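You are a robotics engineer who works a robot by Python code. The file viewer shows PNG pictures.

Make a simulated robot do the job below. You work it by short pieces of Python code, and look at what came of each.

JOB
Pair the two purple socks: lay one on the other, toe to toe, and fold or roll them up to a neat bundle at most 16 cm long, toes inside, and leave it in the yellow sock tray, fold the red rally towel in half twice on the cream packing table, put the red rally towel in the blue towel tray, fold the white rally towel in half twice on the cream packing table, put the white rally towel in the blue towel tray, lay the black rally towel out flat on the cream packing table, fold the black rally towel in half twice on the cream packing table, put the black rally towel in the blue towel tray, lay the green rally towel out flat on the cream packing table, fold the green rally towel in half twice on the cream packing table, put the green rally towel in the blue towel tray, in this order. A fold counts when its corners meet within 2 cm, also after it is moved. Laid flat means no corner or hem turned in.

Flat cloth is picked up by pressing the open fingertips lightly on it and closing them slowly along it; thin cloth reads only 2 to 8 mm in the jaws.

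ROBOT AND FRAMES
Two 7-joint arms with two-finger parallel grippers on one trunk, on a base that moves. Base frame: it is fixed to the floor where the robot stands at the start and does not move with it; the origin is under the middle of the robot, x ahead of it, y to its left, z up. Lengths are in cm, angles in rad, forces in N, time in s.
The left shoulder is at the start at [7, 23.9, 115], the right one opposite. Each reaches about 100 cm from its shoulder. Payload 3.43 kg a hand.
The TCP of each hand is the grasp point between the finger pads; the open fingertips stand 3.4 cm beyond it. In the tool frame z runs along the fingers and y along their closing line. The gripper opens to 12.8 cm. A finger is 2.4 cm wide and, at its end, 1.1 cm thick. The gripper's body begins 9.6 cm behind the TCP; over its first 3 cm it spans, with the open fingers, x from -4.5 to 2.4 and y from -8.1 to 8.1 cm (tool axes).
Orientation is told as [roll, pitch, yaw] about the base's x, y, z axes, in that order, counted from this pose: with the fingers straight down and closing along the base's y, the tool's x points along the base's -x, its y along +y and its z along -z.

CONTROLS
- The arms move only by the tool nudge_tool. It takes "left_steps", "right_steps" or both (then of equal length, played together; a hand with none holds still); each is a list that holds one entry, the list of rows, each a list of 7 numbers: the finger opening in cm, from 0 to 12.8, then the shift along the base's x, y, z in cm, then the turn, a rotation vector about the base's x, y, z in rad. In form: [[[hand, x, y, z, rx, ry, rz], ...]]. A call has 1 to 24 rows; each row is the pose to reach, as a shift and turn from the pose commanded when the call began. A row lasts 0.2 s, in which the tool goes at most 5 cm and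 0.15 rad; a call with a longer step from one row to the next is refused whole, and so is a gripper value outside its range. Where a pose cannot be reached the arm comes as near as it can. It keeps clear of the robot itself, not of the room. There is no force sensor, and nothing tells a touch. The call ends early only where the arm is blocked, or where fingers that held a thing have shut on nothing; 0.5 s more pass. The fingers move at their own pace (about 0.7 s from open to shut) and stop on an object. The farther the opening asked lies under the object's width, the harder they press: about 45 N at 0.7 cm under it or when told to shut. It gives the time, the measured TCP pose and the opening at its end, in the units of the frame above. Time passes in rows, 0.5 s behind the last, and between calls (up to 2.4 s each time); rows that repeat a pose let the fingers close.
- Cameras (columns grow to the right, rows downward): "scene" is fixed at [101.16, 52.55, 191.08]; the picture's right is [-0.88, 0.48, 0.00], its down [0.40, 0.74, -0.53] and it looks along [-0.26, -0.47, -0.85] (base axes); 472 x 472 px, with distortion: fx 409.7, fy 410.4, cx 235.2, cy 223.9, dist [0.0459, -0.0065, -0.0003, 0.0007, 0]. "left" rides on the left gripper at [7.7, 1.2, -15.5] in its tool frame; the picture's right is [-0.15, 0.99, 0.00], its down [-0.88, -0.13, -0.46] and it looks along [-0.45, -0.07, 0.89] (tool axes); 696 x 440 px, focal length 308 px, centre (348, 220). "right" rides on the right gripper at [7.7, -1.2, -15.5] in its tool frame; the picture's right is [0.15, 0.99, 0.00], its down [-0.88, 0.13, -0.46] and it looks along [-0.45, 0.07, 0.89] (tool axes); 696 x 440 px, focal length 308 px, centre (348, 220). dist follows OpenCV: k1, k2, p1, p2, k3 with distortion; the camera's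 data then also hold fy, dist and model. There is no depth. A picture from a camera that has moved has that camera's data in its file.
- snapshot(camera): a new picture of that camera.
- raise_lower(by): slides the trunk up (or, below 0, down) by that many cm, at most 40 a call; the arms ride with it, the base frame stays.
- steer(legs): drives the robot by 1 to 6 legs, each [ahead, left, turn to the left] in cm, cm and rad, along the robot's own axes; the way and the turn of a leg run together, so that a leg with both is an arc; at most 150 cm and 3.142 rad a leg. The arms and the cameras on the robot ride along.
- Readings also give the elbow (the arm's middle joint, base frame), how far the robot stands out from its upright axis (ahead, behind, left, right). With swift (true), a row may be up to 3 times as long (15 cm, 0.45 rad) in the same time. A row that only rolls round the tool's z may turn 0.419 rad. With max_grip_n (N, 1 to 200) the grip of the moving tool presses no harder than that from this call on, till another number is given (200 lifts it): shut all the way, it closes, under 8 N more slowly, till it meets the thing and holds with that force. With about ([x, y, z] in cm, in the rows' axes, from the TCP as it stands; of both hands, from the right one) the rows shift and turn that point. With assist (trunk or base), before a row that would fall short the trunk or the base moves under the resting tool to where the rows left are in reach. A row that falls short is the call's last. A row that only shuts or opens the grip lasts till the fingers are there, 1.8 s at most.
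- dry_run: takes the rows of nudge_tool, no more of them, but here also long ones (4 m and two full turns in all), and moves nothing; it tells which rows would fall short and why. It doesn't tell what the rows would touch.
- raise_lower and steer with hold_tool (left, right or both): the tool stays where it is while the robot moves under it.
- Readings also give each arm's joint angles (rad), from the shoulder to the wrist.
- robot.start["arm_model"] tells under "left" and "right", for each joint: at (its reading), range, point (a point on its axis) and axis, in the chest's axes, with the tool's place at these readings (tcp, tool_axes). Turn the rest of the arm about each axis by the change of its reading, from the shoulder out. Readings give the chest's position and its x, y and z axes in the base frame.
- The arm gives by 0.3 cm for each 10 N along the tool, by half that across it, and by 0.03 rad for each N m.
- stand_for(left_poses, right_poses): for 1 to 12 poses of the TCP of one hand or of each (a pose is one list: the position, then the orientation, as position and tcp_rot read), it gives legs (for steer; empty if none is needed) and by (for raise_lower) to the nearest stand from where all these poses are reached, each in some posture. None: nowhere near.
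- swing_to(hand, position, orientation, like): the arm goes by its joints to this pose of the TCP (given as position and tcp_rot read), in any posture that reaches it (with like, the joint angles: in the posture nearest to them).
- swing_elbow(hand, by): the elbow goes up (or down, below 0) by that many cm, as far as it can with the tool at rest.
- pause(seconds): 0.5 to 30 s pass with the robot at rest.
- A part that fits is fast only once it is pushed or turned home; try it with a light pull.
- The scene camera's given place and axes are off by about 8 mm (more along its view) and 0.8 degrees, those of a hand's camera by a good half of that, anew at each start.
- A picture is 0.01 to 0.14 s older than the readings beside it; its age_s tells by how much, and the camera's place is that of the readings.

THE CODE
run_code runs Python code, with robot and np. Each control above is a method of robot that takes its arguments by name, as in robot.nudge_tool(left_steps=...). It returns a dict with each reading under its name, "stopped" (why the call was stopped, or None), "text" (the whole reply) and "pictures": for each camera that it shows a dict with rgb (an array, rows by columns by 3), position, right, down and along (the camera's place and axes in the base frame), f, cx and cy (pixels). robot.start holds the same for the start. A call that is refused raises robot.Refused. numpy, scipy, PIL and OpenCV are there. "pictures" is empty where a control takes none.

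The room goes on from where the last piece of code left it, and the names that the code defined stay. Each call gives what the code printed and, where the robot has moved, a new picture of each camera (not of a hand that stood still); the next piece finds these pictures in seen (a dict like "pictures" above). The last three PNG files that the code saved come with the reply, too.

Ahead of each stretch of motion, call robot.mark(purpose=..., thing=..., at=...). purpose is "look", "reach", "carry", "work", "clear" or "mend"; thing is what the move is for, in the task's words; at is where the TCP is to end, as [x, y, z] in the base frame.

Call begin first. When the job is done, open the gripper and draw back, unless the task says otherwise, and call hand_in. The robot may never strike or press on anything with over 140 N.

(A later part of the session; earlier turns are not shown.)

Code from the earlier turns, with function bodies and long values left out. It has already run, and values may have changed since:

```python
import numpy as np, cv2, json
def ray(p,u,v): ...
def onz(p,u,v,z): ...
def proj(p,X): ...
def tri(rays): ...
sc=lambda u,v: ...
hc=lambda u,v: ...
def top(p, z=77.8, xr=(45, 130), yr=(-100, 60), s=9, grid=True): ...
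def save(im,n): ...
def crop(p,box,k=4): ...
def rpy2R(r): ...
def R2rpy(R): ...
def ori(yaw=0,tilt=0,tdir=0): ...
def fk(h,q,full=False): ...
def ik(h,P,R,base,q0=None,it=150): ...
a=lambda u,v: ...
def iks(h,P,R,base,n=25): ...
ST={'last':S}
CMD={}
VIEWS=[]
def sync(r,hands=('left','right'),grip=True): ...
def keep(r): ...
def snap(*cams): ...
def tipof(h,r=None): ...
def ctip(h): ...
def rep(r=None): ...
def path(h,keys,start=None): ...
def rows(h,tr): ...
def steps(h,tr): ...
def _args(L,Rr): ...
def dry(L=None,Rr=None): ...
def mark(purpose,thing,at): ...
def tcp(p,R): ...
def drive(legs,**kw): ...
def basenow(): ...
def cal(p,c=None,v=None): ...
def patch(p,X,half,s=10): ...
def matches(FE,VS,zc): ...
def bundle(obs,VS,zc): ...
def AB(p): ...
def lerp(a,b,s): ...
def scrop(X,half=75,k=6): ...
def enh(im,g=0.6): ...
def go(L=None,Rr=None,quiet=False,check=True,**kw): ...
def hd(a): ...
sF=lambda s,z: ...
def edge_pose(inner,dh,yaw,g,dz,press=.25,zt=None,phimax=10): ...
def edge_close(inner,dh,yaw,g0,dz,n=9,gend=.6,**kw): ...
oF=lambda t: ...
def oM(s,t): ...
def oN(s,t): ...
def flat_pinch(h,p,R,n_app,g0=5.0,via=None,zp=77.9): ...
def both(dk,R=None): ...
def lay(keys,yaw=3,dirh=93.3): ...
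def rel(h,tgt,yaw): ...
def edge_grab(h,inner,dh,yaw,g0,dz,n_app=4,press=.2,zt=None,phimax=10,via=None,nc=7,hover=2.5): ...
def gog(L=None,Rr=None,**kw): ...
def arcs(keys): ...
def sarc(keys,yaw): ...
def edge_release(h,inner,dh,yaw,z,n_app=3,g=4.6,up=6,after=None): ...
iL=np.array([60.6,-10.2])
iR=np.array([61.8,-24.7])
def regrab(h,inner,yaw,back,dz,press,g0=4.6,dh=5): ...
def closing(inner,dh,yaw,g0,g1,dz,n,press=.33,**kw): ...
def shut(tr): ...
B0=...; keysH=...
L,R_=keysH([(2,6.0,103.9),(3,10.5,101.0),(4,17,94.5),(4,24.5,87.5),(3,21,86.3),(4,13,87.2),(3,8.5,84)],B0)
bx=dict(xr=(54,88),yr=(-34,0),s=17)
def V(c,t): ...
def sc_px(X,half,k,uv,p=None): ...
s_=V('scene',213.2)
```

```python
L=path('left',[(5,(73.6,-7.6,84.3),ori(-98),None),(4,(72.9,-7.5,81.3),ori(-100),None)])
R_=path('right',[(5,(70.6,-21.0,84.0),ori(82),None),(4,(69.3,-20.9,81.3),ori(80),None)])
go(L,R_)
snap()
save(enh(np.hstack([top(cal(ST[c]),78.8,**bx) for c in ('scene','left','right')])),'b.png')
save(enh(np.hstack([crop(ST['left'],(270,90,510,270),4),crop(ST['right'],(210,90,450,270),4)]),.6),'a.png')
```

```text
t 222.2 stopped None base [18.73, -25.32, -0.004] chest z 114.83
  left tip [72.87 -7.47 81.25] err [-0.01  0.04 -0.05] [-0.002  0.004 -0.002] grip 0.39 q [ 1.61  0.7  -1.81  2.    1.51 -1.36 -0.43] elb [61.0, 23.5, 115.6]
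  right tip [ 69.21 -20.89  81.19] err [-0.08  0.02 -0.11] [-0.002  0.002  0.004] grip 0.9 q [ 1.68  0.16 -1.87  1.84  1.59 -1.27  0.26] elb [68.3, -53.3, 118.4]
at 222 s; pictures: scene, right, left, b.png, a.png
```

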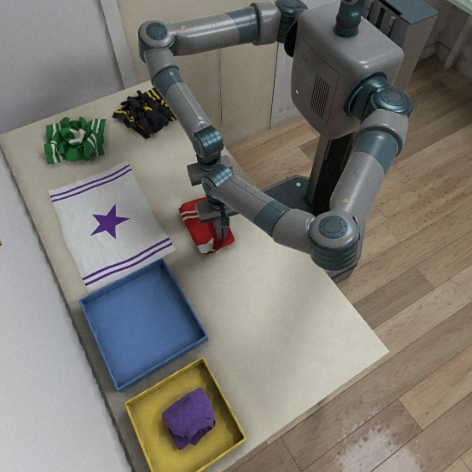

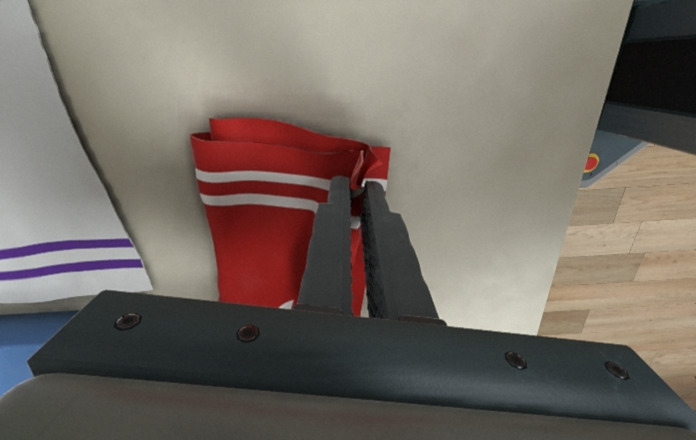

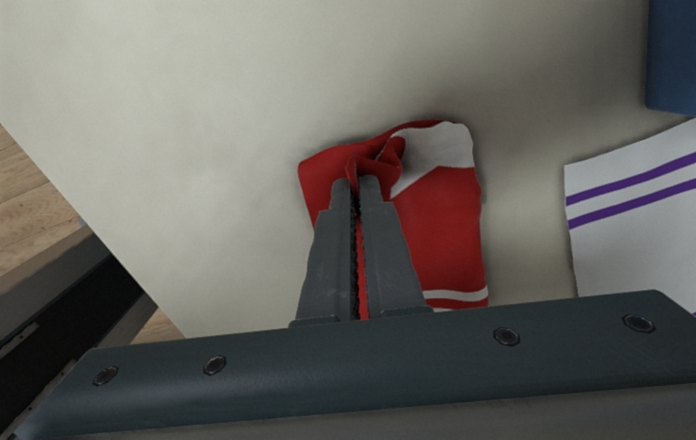

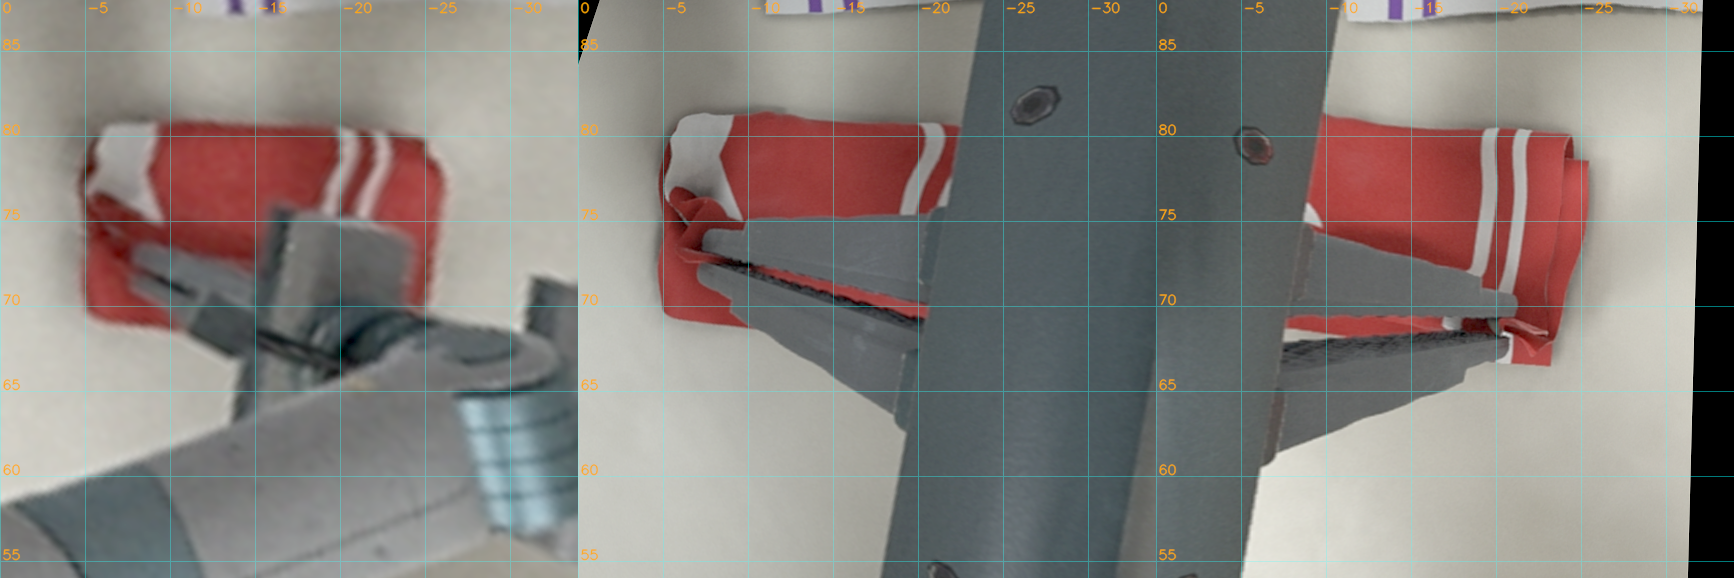

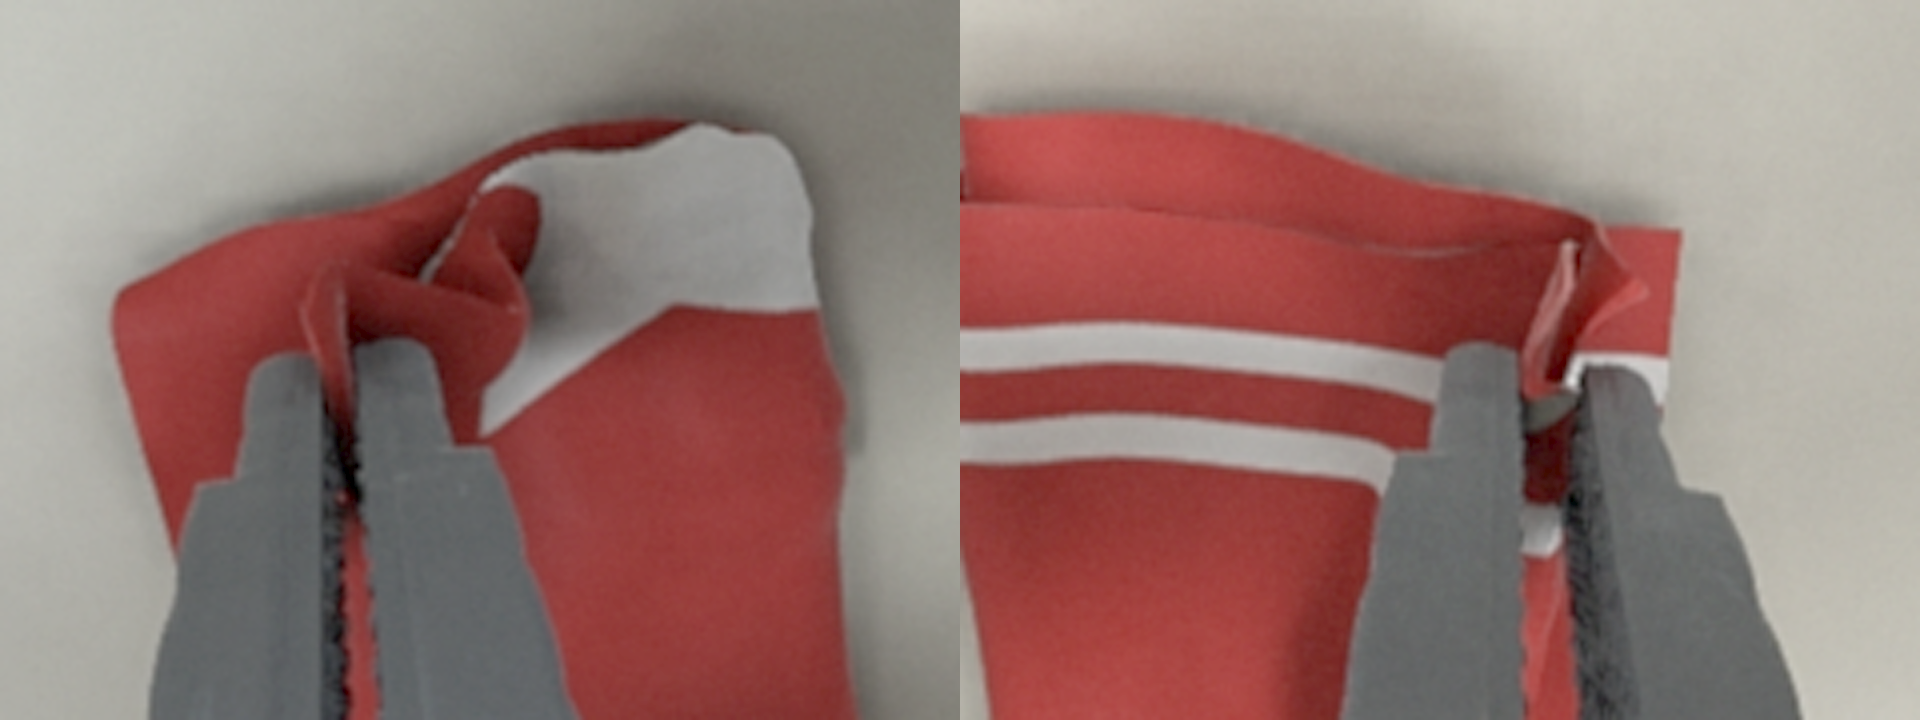

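```python
oL,oR=ori(-100),ori(80)
L=path('left',[(4,(79,-8.6,89.3),oL,None),(4,(88.3,-10.2,89.3),oL,None),(2,(87,-10,87.3),oL,None),(4,(79.5,-8.6,87.4),oL,None),(3,(74.6,-7.7,84.3),oL,None),(3,(72.9,-7.4,81.8),oL,None)])
R_=path('right',[(4,(75.3,-22,88.8),oR,None),(4,(84.3,-23.6,89.3),oR,None),(2,(83.2,-23.4,88),oR,None),(4,(76,-22.1,87.8),oR,None),(3,(71,-21.2,84.3),oR,None),(3,(69.3,-20.9,81.8),oR,None)])
mark('mend','red rally towel: second fold',tcp((69.3,-20.9,81),oR))
go(L,R_)
snap()
save(enh(np.hstack([top(cal(ST[c]),78.8,**bx) for c in ('scene','left','right')])),'b.png')
save(enh(np.hstack([crop(ST['left'],(270,90,510,270),4),crop(ST['right'],(190,90,430,270),4)]),.6),'a.png')
```

```text
t 226.7 stopped None base [18.73, -25.32, -0.004] chest z 114.78
  left tip [72.87 -7.41 81.72] err [-0.01 -0.   -0.08] [-0.004  0.005  0.   ] grip 0.39 q [ 1.63  0.7  -1.82  2.    1.53 -1.36 -0.44] elb [60.9, 23.5, 116.2]
  right tip [ 69.27 -20.92  81.67] err [-0.04 -0.03 -0.13] [ 0.002 -0.002 -0.003] grip 0.9 q [ 1.69  0.16 -1.88  1.85  1.6  -1.26  0.27] elb [68.2, -53.3, 119.0]
at 227 s; pictures: scene, right, left, b.png, a.png
```

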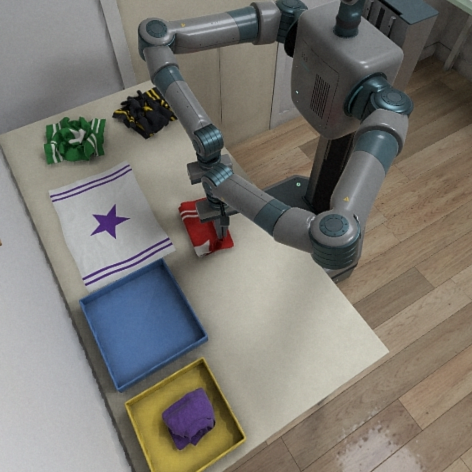

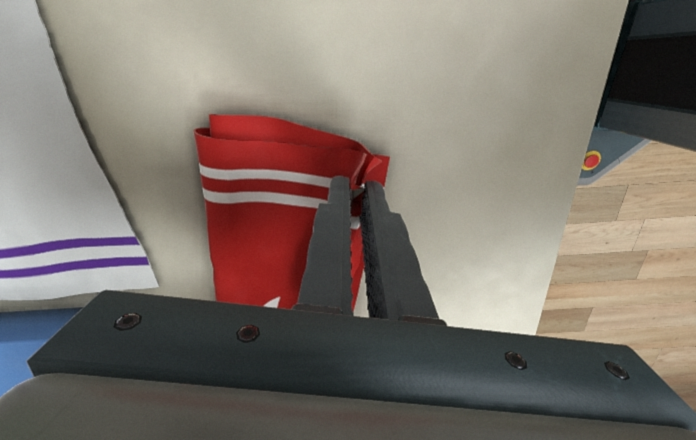

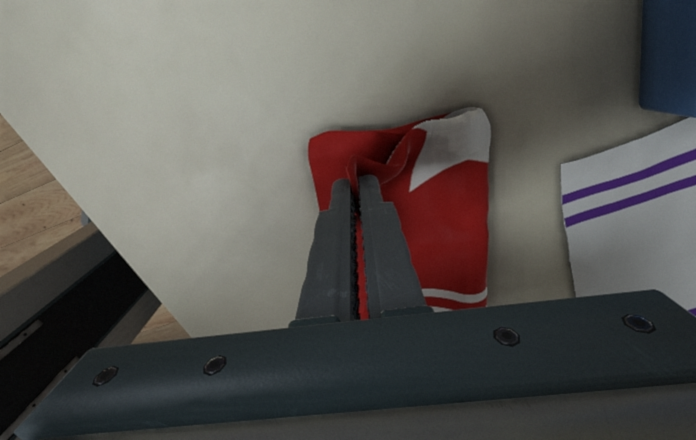

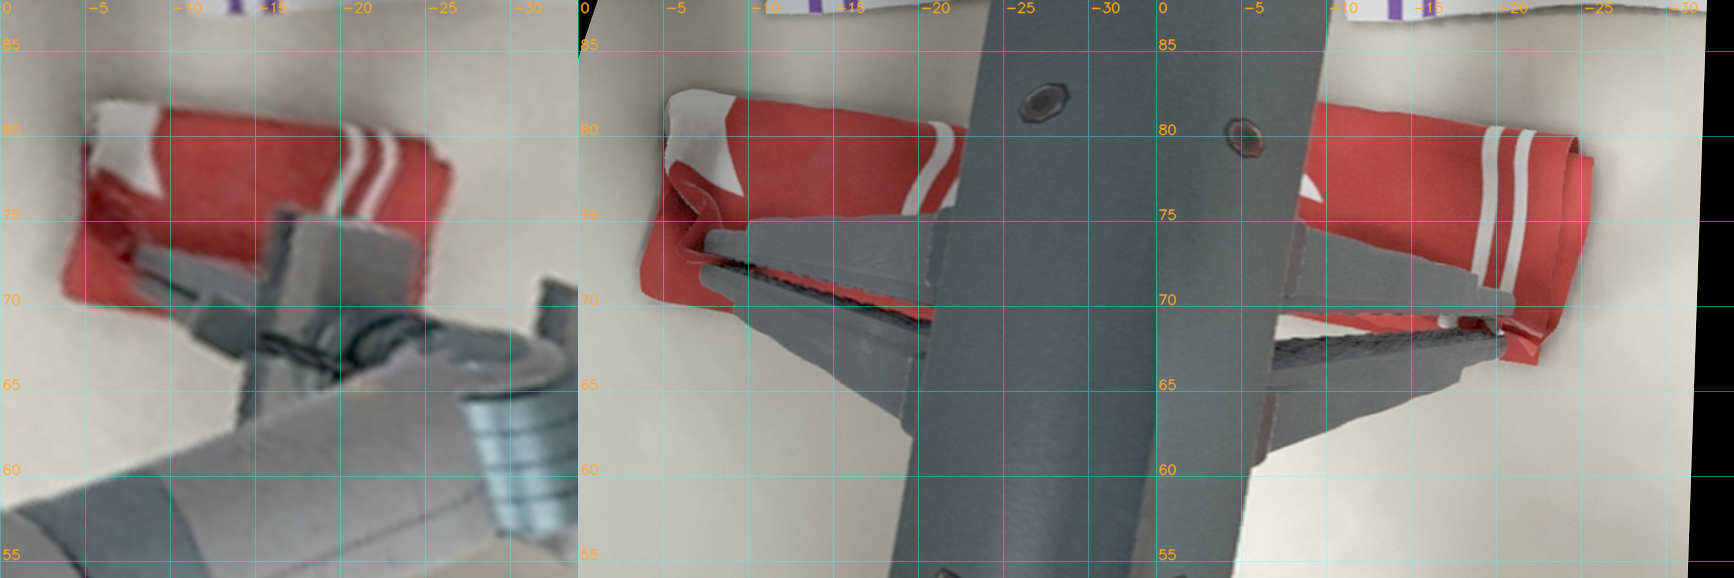

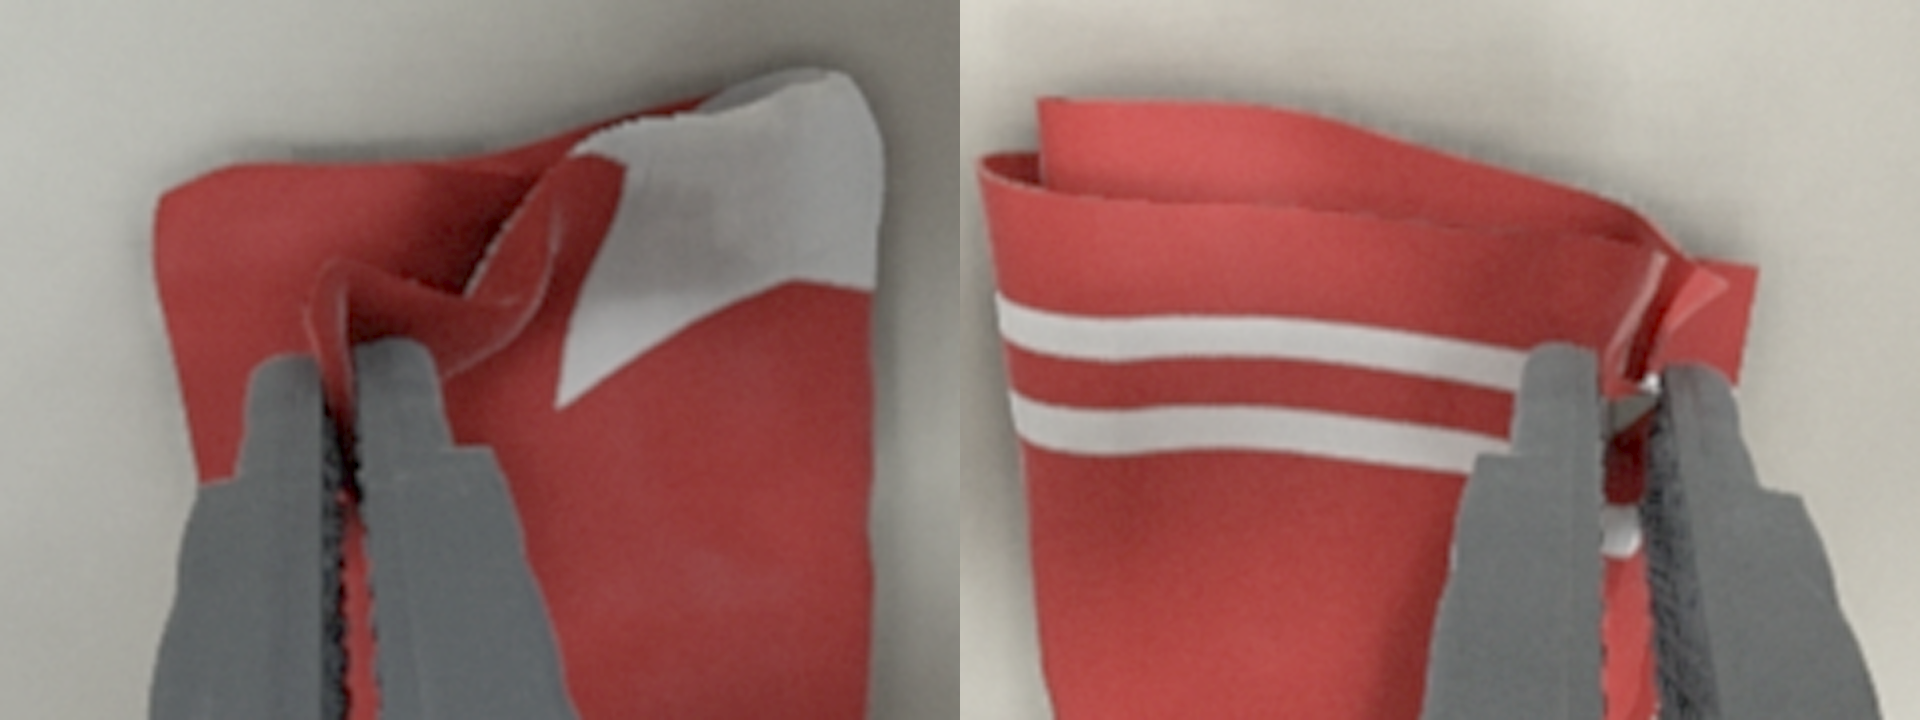

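```python
L=edge_release('left',np.array([73.2,-6.45])+hd(-12)*.15,-12,-102,81.3,n_app=3,g=4.6,up=7)
R_=edge_release('right',np.array([69.45,-20.1])+hd(-12)*.15,-12,78,80.9,n_app=3,g=4.6,up=7.4)
mark('clear','red rally towel',tcp(R_[-1][0],R_[-1][1]))
go(L,R_)
snap()
save(enh(np.hstack([top(cal(ST[c]),79,**bx) for c in ('scene','left','right')])),'b.png')
save(enh(np.hstack([crop(ST['left'],(300,70,492,214),5),crop(ST['right'],(220,70,412,214),5)]),.6),'a.png')
```

```text
t 229.6 stopped None base [18.73, -25.32, -0.004] chest z 114.82
  left tip [71.07 -5.96 88.23] err [-0.02  0.06 -0.07] [-0.006  0.004 -0.002] grip 4.56 q [ 1.74  0.75 -1.78  2.08  1.64 -1.43 -0.47] elb [59.1, 25.5, 119.9]
  right tip [ 67.36 -19.67  88.21] err [ 0.01 -0.01 -0.09] [-0.002  0.     0.004] grip 4.62 q [ 1.78  0.15 -1.79  1.89  1.71 -1.33  0.33] elb [67.7, -52.7, 123.1]
at 230 s; pictures: scene, right, left, b.png, a.png
```

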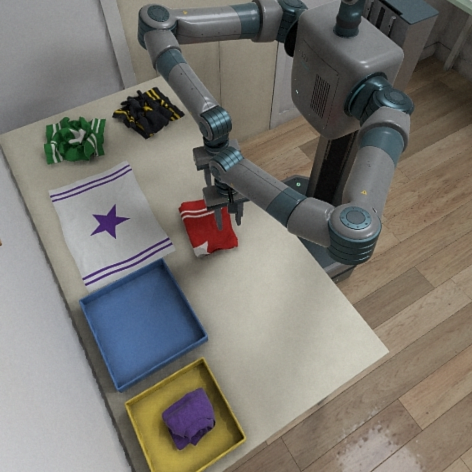

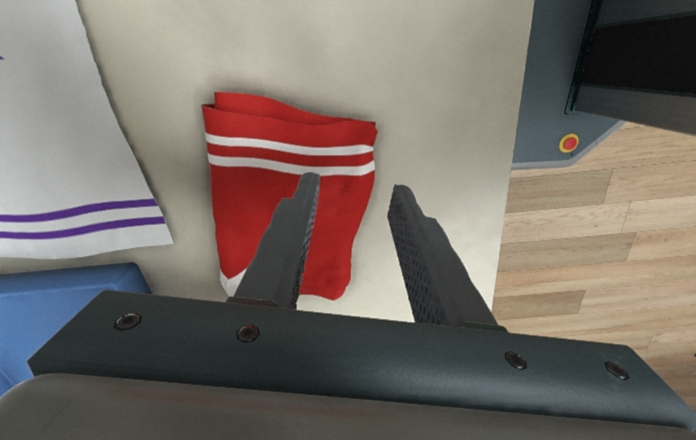

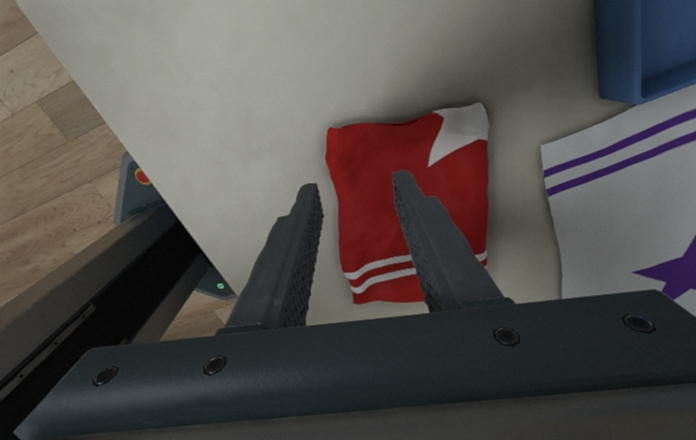

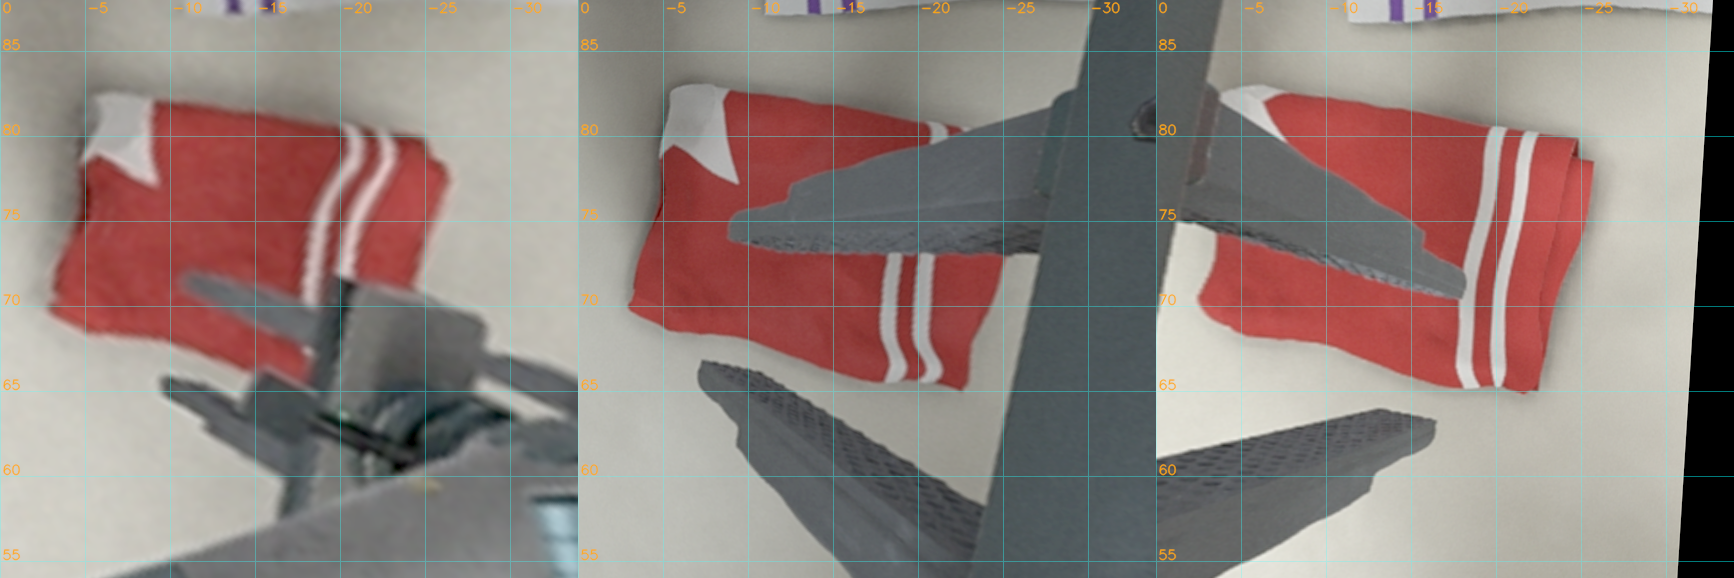

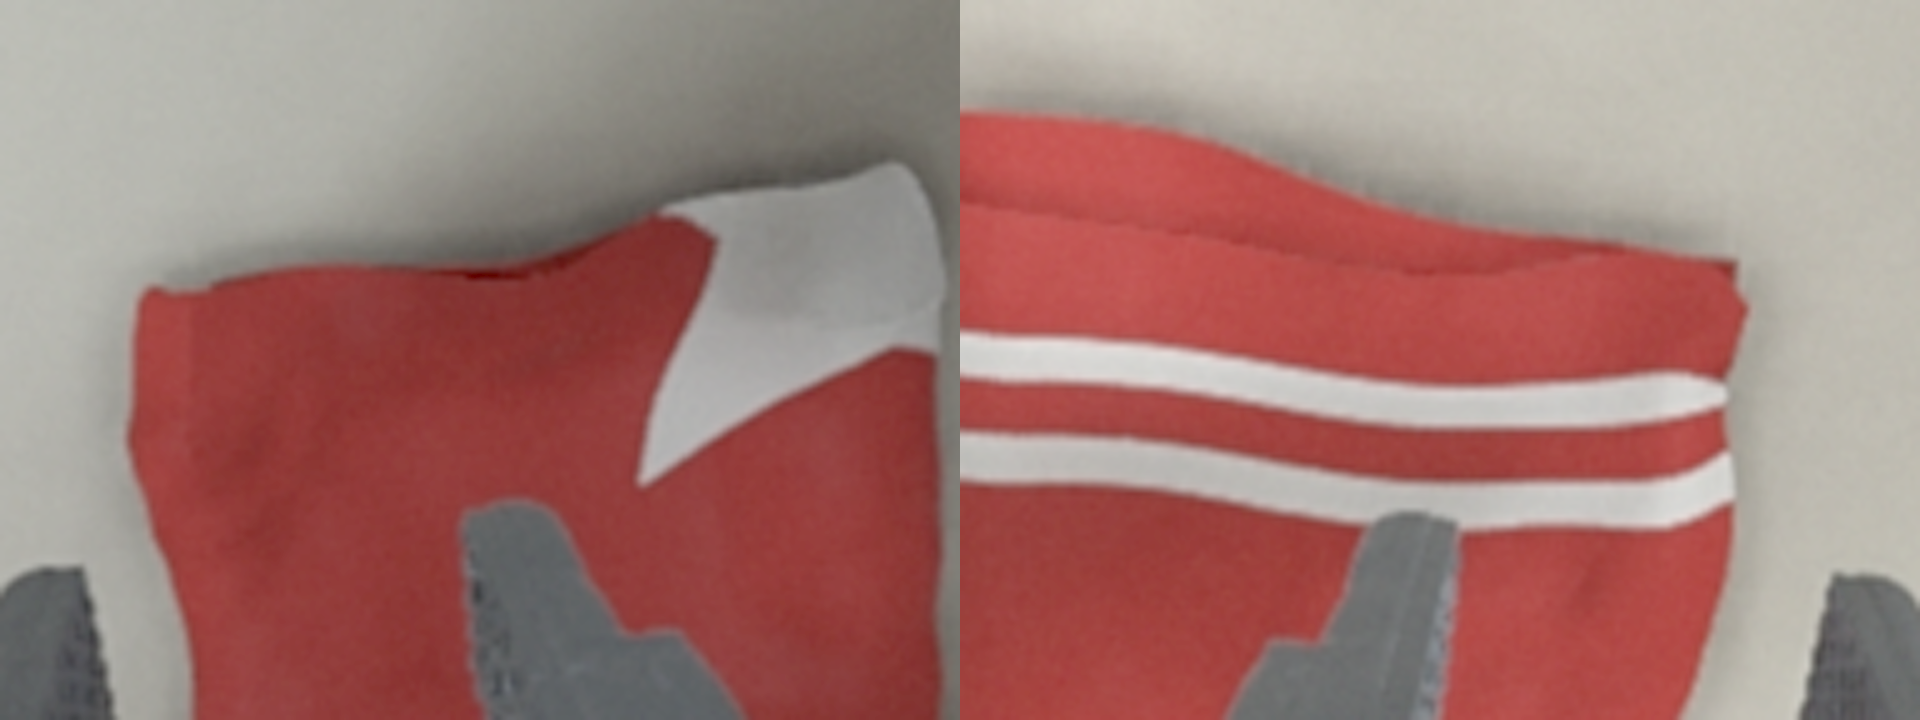

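```python
dh=-11.5;d2=hd(dh)
eL=np.array([69.85,-6.3]);eR=np.array([67.0,-20.5])
def square(h,e,dh,yaw,hov,start=3.0,stop=.15,reach=3.4,n_app=5):
    inner=e+hd(dh)*reach;kw=dict(press=.1,phimax=14)
    g0=reach+start;g1=reach-stop
    p0,R0_,_=edge_pose(inner,dh,yaw,g0,hov,**kw)
    tr=path(h,[(n_app,p0+[0,0,2.5],R0_,g0),(3,p0,None,None)])
    tr+=[edge_pose(inner,dh,yaw,g,hov,**kw) for g in np.linspace(g0,g1,8)[1:]]
    tr+=[tr[-1]]
    p1,R1_,_=edge_pose(inner,dh,yaw,g1+1.3,hov,**kw)
    tr+=path(h,[(2,p1+[0,0,.3],R1_,g1+1.3),(3,p1+[0,0,3.5],ori(yaw,4,dh),None)],start=tr[-1])
    return tr
L=square('left',eL,dh,dh-90,1.15);R_=square('right',eR,dh,dh+90,.9)
mark('work','red rally towel: square the corners',tcp((*eR,78),ori(78)))
go(L,R_)
snap()
save(enh(np.hstack([top(cal(ST[c]),78.9,**bx) for c in ('scene','left','right')])),'b.png')
save(enh(np.hstack([crop(ST['left'],(290,90,482,234),5),crop(ST['right'],(240,90,432,234),5)]),.6),'a.png')
```

```text
t 234.3 stopped None base [18.73, -25.32, -0.004] chest z 114.78
  left tip [70.88 -6.55 82.02] err [-0.08 -0.01 -0.05] [-0.004 -0.001 -0.   ] grip 4.59 q [ 1.64  0.75 -1.83  2.14  1.43 -1.34 -0.37] elb [59.4, 25.6, 116.3]
  right tip [ 68.05 -20.73  81.8 ] err [-0.07 -0.01 -0.13] [ 0.001 -0.005 -0.   ] grip 4.53 q [ 1.72  0.14 -1.9   1.93  1.53 -1.25  0.41] elb [68.2, -52.3, 120.2]
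at 234 s; pictures: scene, right, left, b.png, a.png
```

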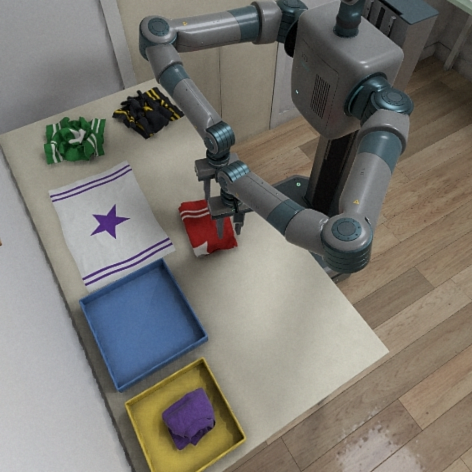

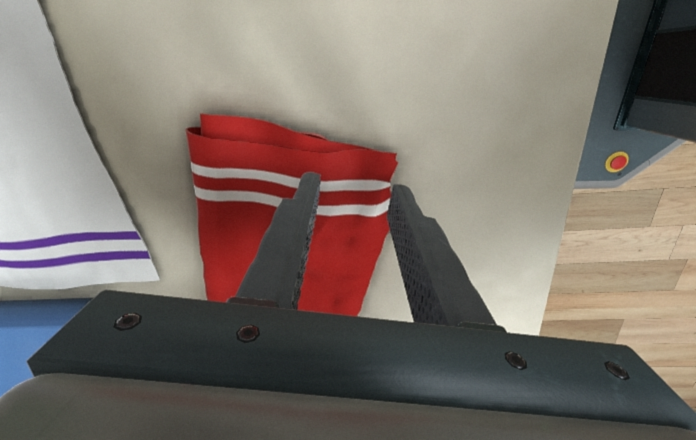

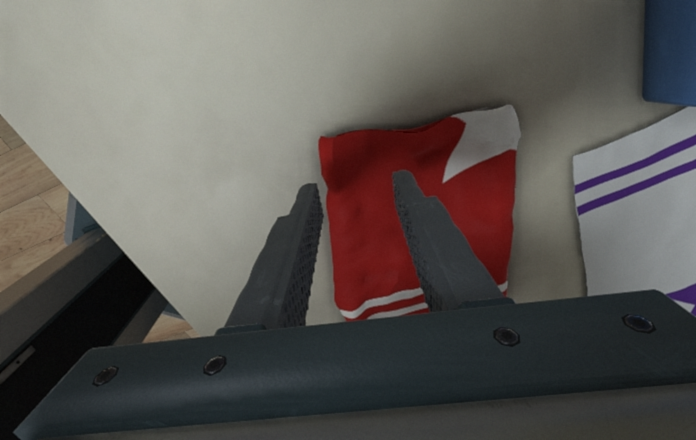

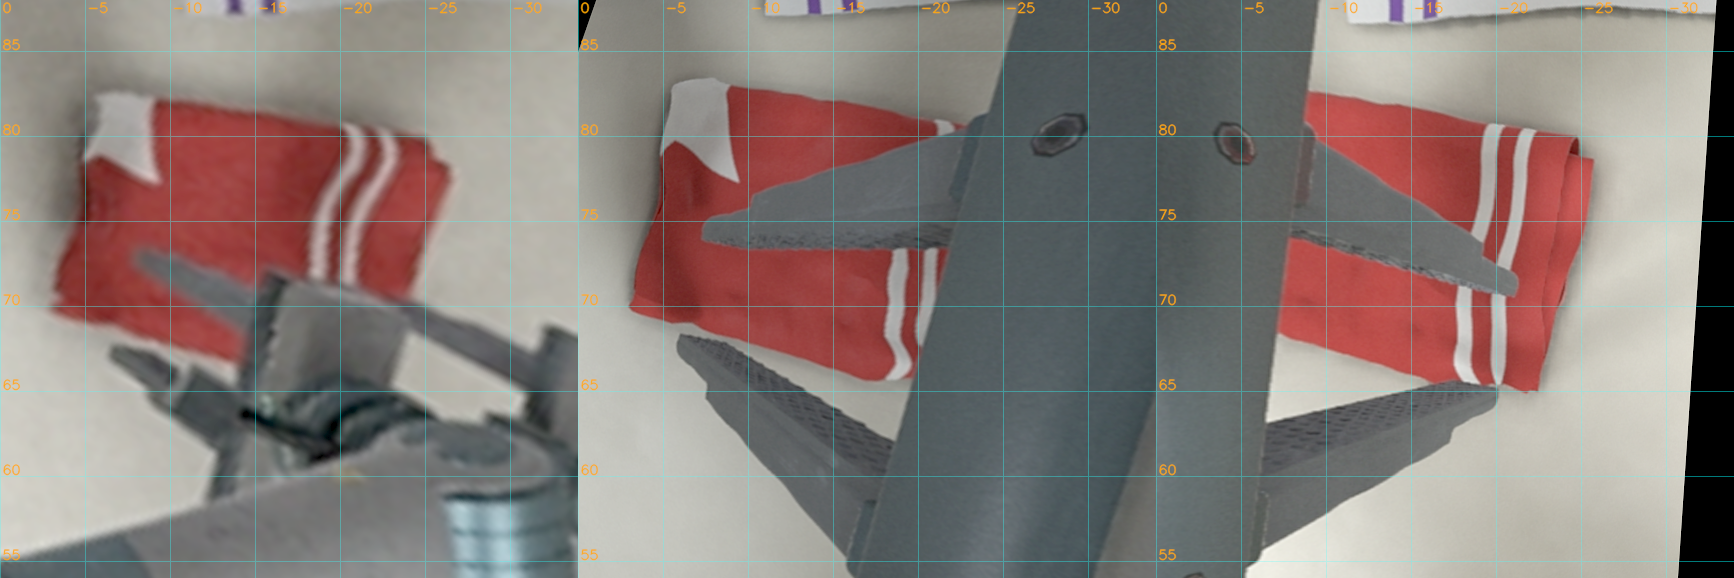

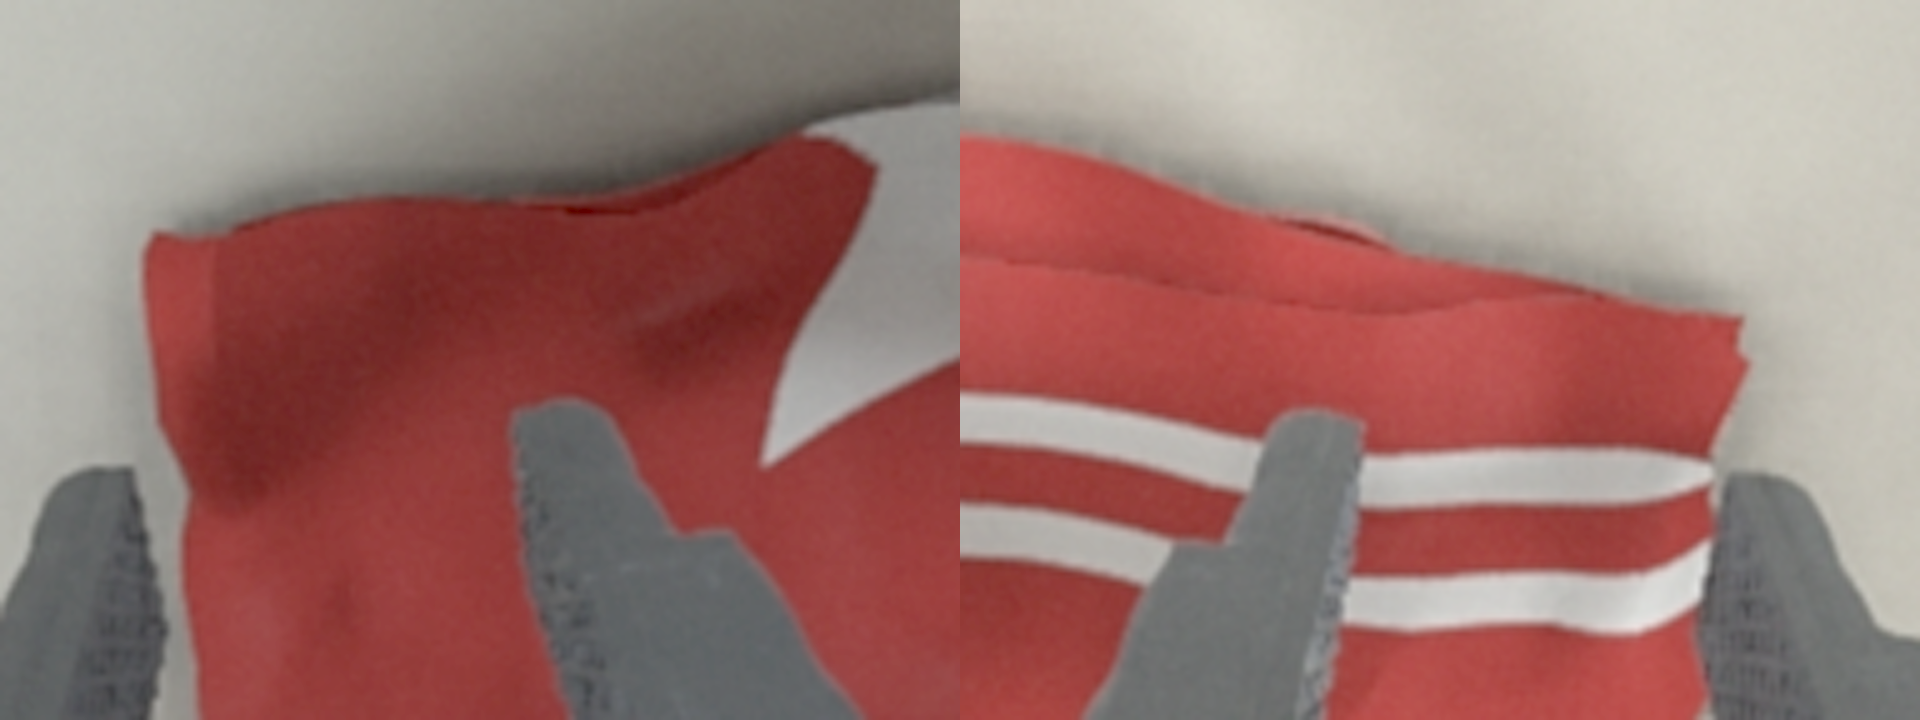

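```python
def push_flush(h,e,dh,yaw,hov,start=2.8,stop=.4,reach=3.6,n_app=3,hv=1.5,via=None):
    inner=e+hd(dh)*reach;kw=dict(press=.25,phimax=12)
    g0=reach+start;g1=reach-stop
    p0,R0_,_=edge_pose(inner,dh,yaw,g0,hov,**kw)
    tr=path(h,(via or [])+[(n_app,p0+[0,0,hv],R0_,g0),(3,p0,None,None)])
    tr+=[edge_pose(inner,dh,yaw,g,hov,**kw) for g in np.linspace(g0,g1,7)[1:]]
    return tr,inner,g1
L,iL,g1=push_flush('left',eL,dh,dh-90,.9);R_,iR,g1=push_flush('right',eR,dh,dh+90,.75)
mark('mend','red rally towel: square the corners',tcp((*iR,78),ori(78)))
go(L,R_,max_grip_n=25)
snap('left','right')
save(enh(np.hstack([crop(ST['left'],(290,110,450,234),6),crop(ST['right'],(260,110,420,234),6)]),.6),'a.png')
```

```text
t 237.1 stopped None base [18.73, -25.32, -0.004] chest z 114.85
  left tip [71.35 -6.6  78.52] err [-0.41  0.1   0.23] [-0.001  0.015  0.   ] grip 3.09 q [ 1.57  0.77 -1.87  2.19  1.2  -1.26 -0.28] elb [58.9, 26.2, 113.9]
  right tip [ 68.52 -20.84  78.41] err [-0.39  0.04  0.21] [0.003 0.015 0.004] grip 3.15 q [ 1.68  0.11 -1.96  1.94  1.38 -1.25  0.49] elb [68.5, -51.0, 118.2]
at 237 s; pictures: scene, right, left, a.png
```

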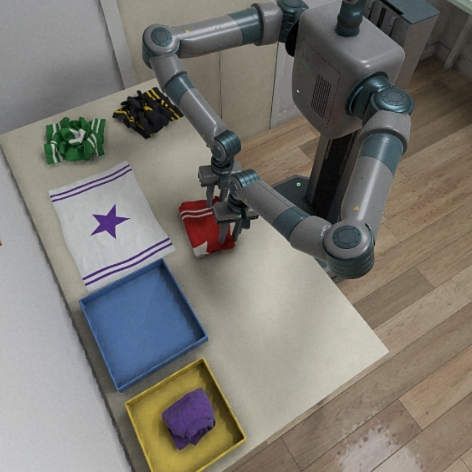

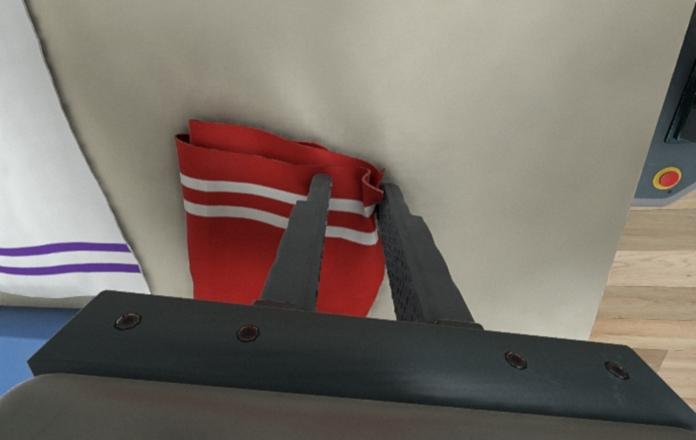

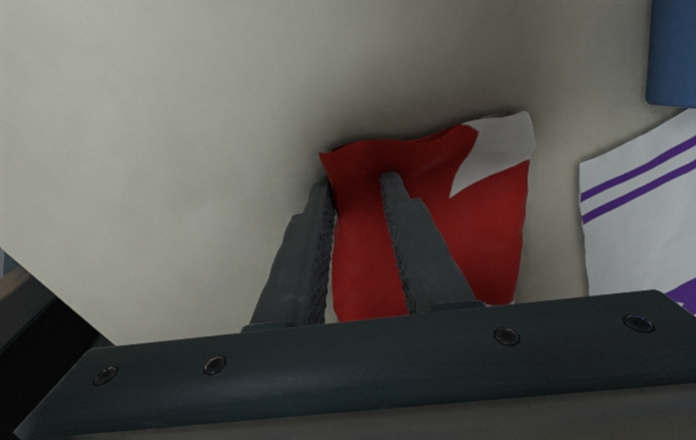

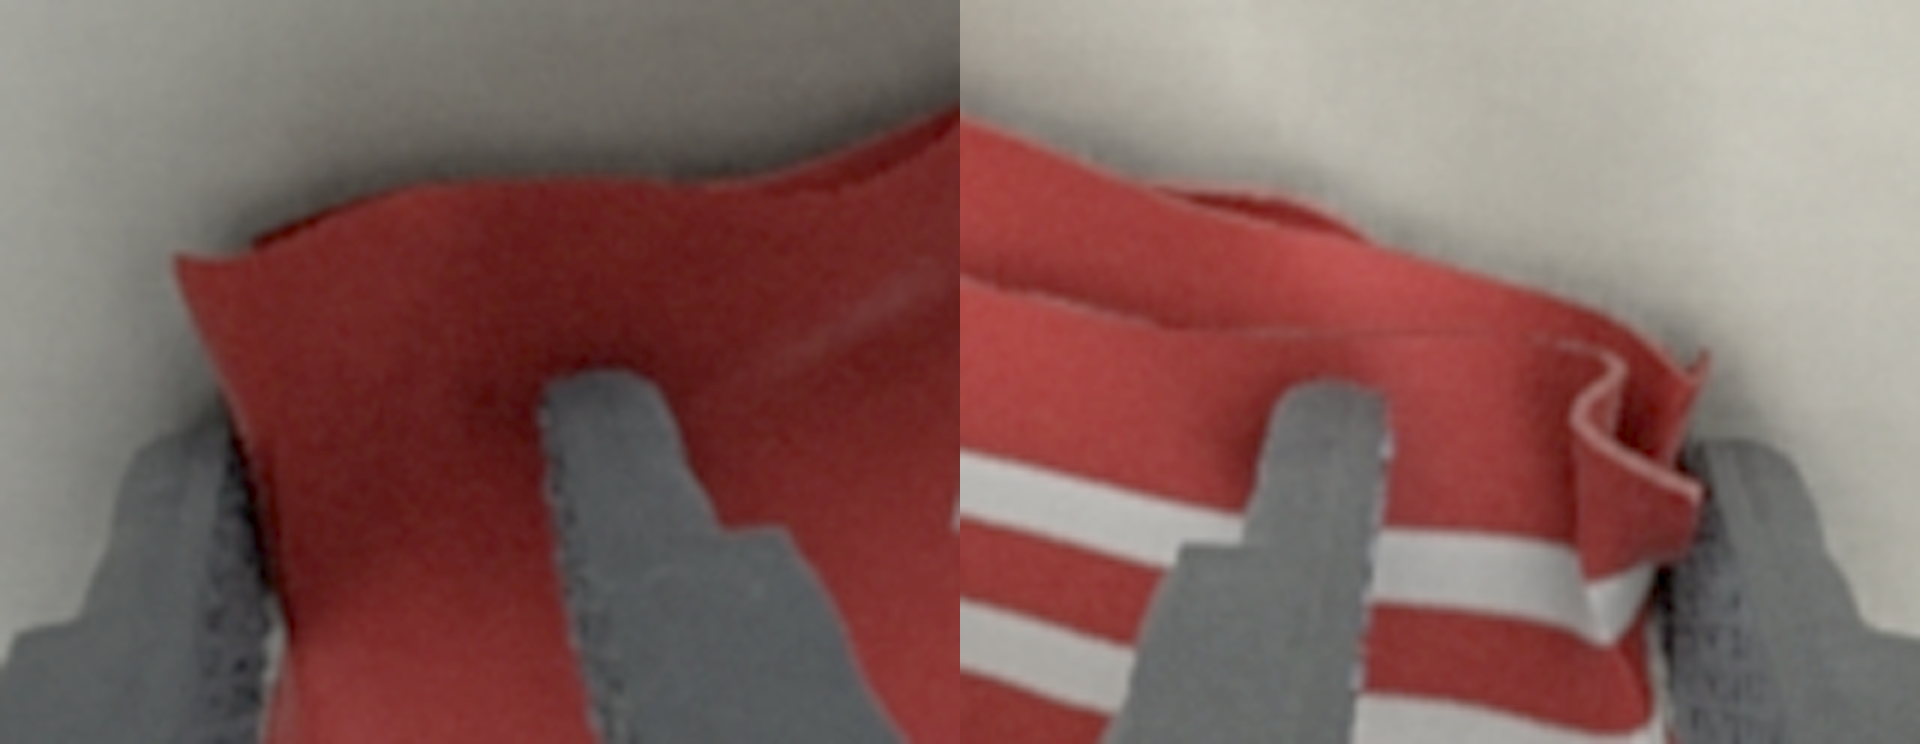

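```python
def draw_in(inner,dh,yaw,g0,by,hov,n=5):
    return [edge_pose(inner+hd(dh)*s,dh,yaw,g0+s,hov,press=.25,phimax=12) for s in np.linspace(0,by,n+1)[1:]]
go(draw_in(iL,dh,dh-90,g1,1.7,.85),draw_in(iR,dh,dh+90,g1,1.7,.7))
snap()
save(enh(np.hstack([crop(ST['left'],(280,110,440,234),6),crop(ST['right'],(270,110,430,234),6)]),.6),'a.png')
save(enh(np.hstack([top(cal(ST[c]),78.7,**bx) for c in ('scene','left','right')])),'b.png')
```

```text
t 238.5 stopped None base [18.71, -25.32, -0.004] chest z 114.84
  left tip [72.27 -6.8  78.47] err [-0.33  0.07  0.23] [-0.001  0.014 -0.002] grip 4.92 q [ 1.58  0.74 -1.87  2.11  1.3  -1.27 -0.35] elb [59.6, 25.2, 114.2]
  right tip [ 69.42 -21.02  78.38] err [-0.35  0.04  0.22] [0.002 0.008 0.004] grip 4.95 q [ 1.67  0.13 -1.95  1.89  1.44 -1.23  0.4 ] elb [68.4, -51.9, 117.8]
at 239 s; pictures: scene, right, left, a.png, b.png
```

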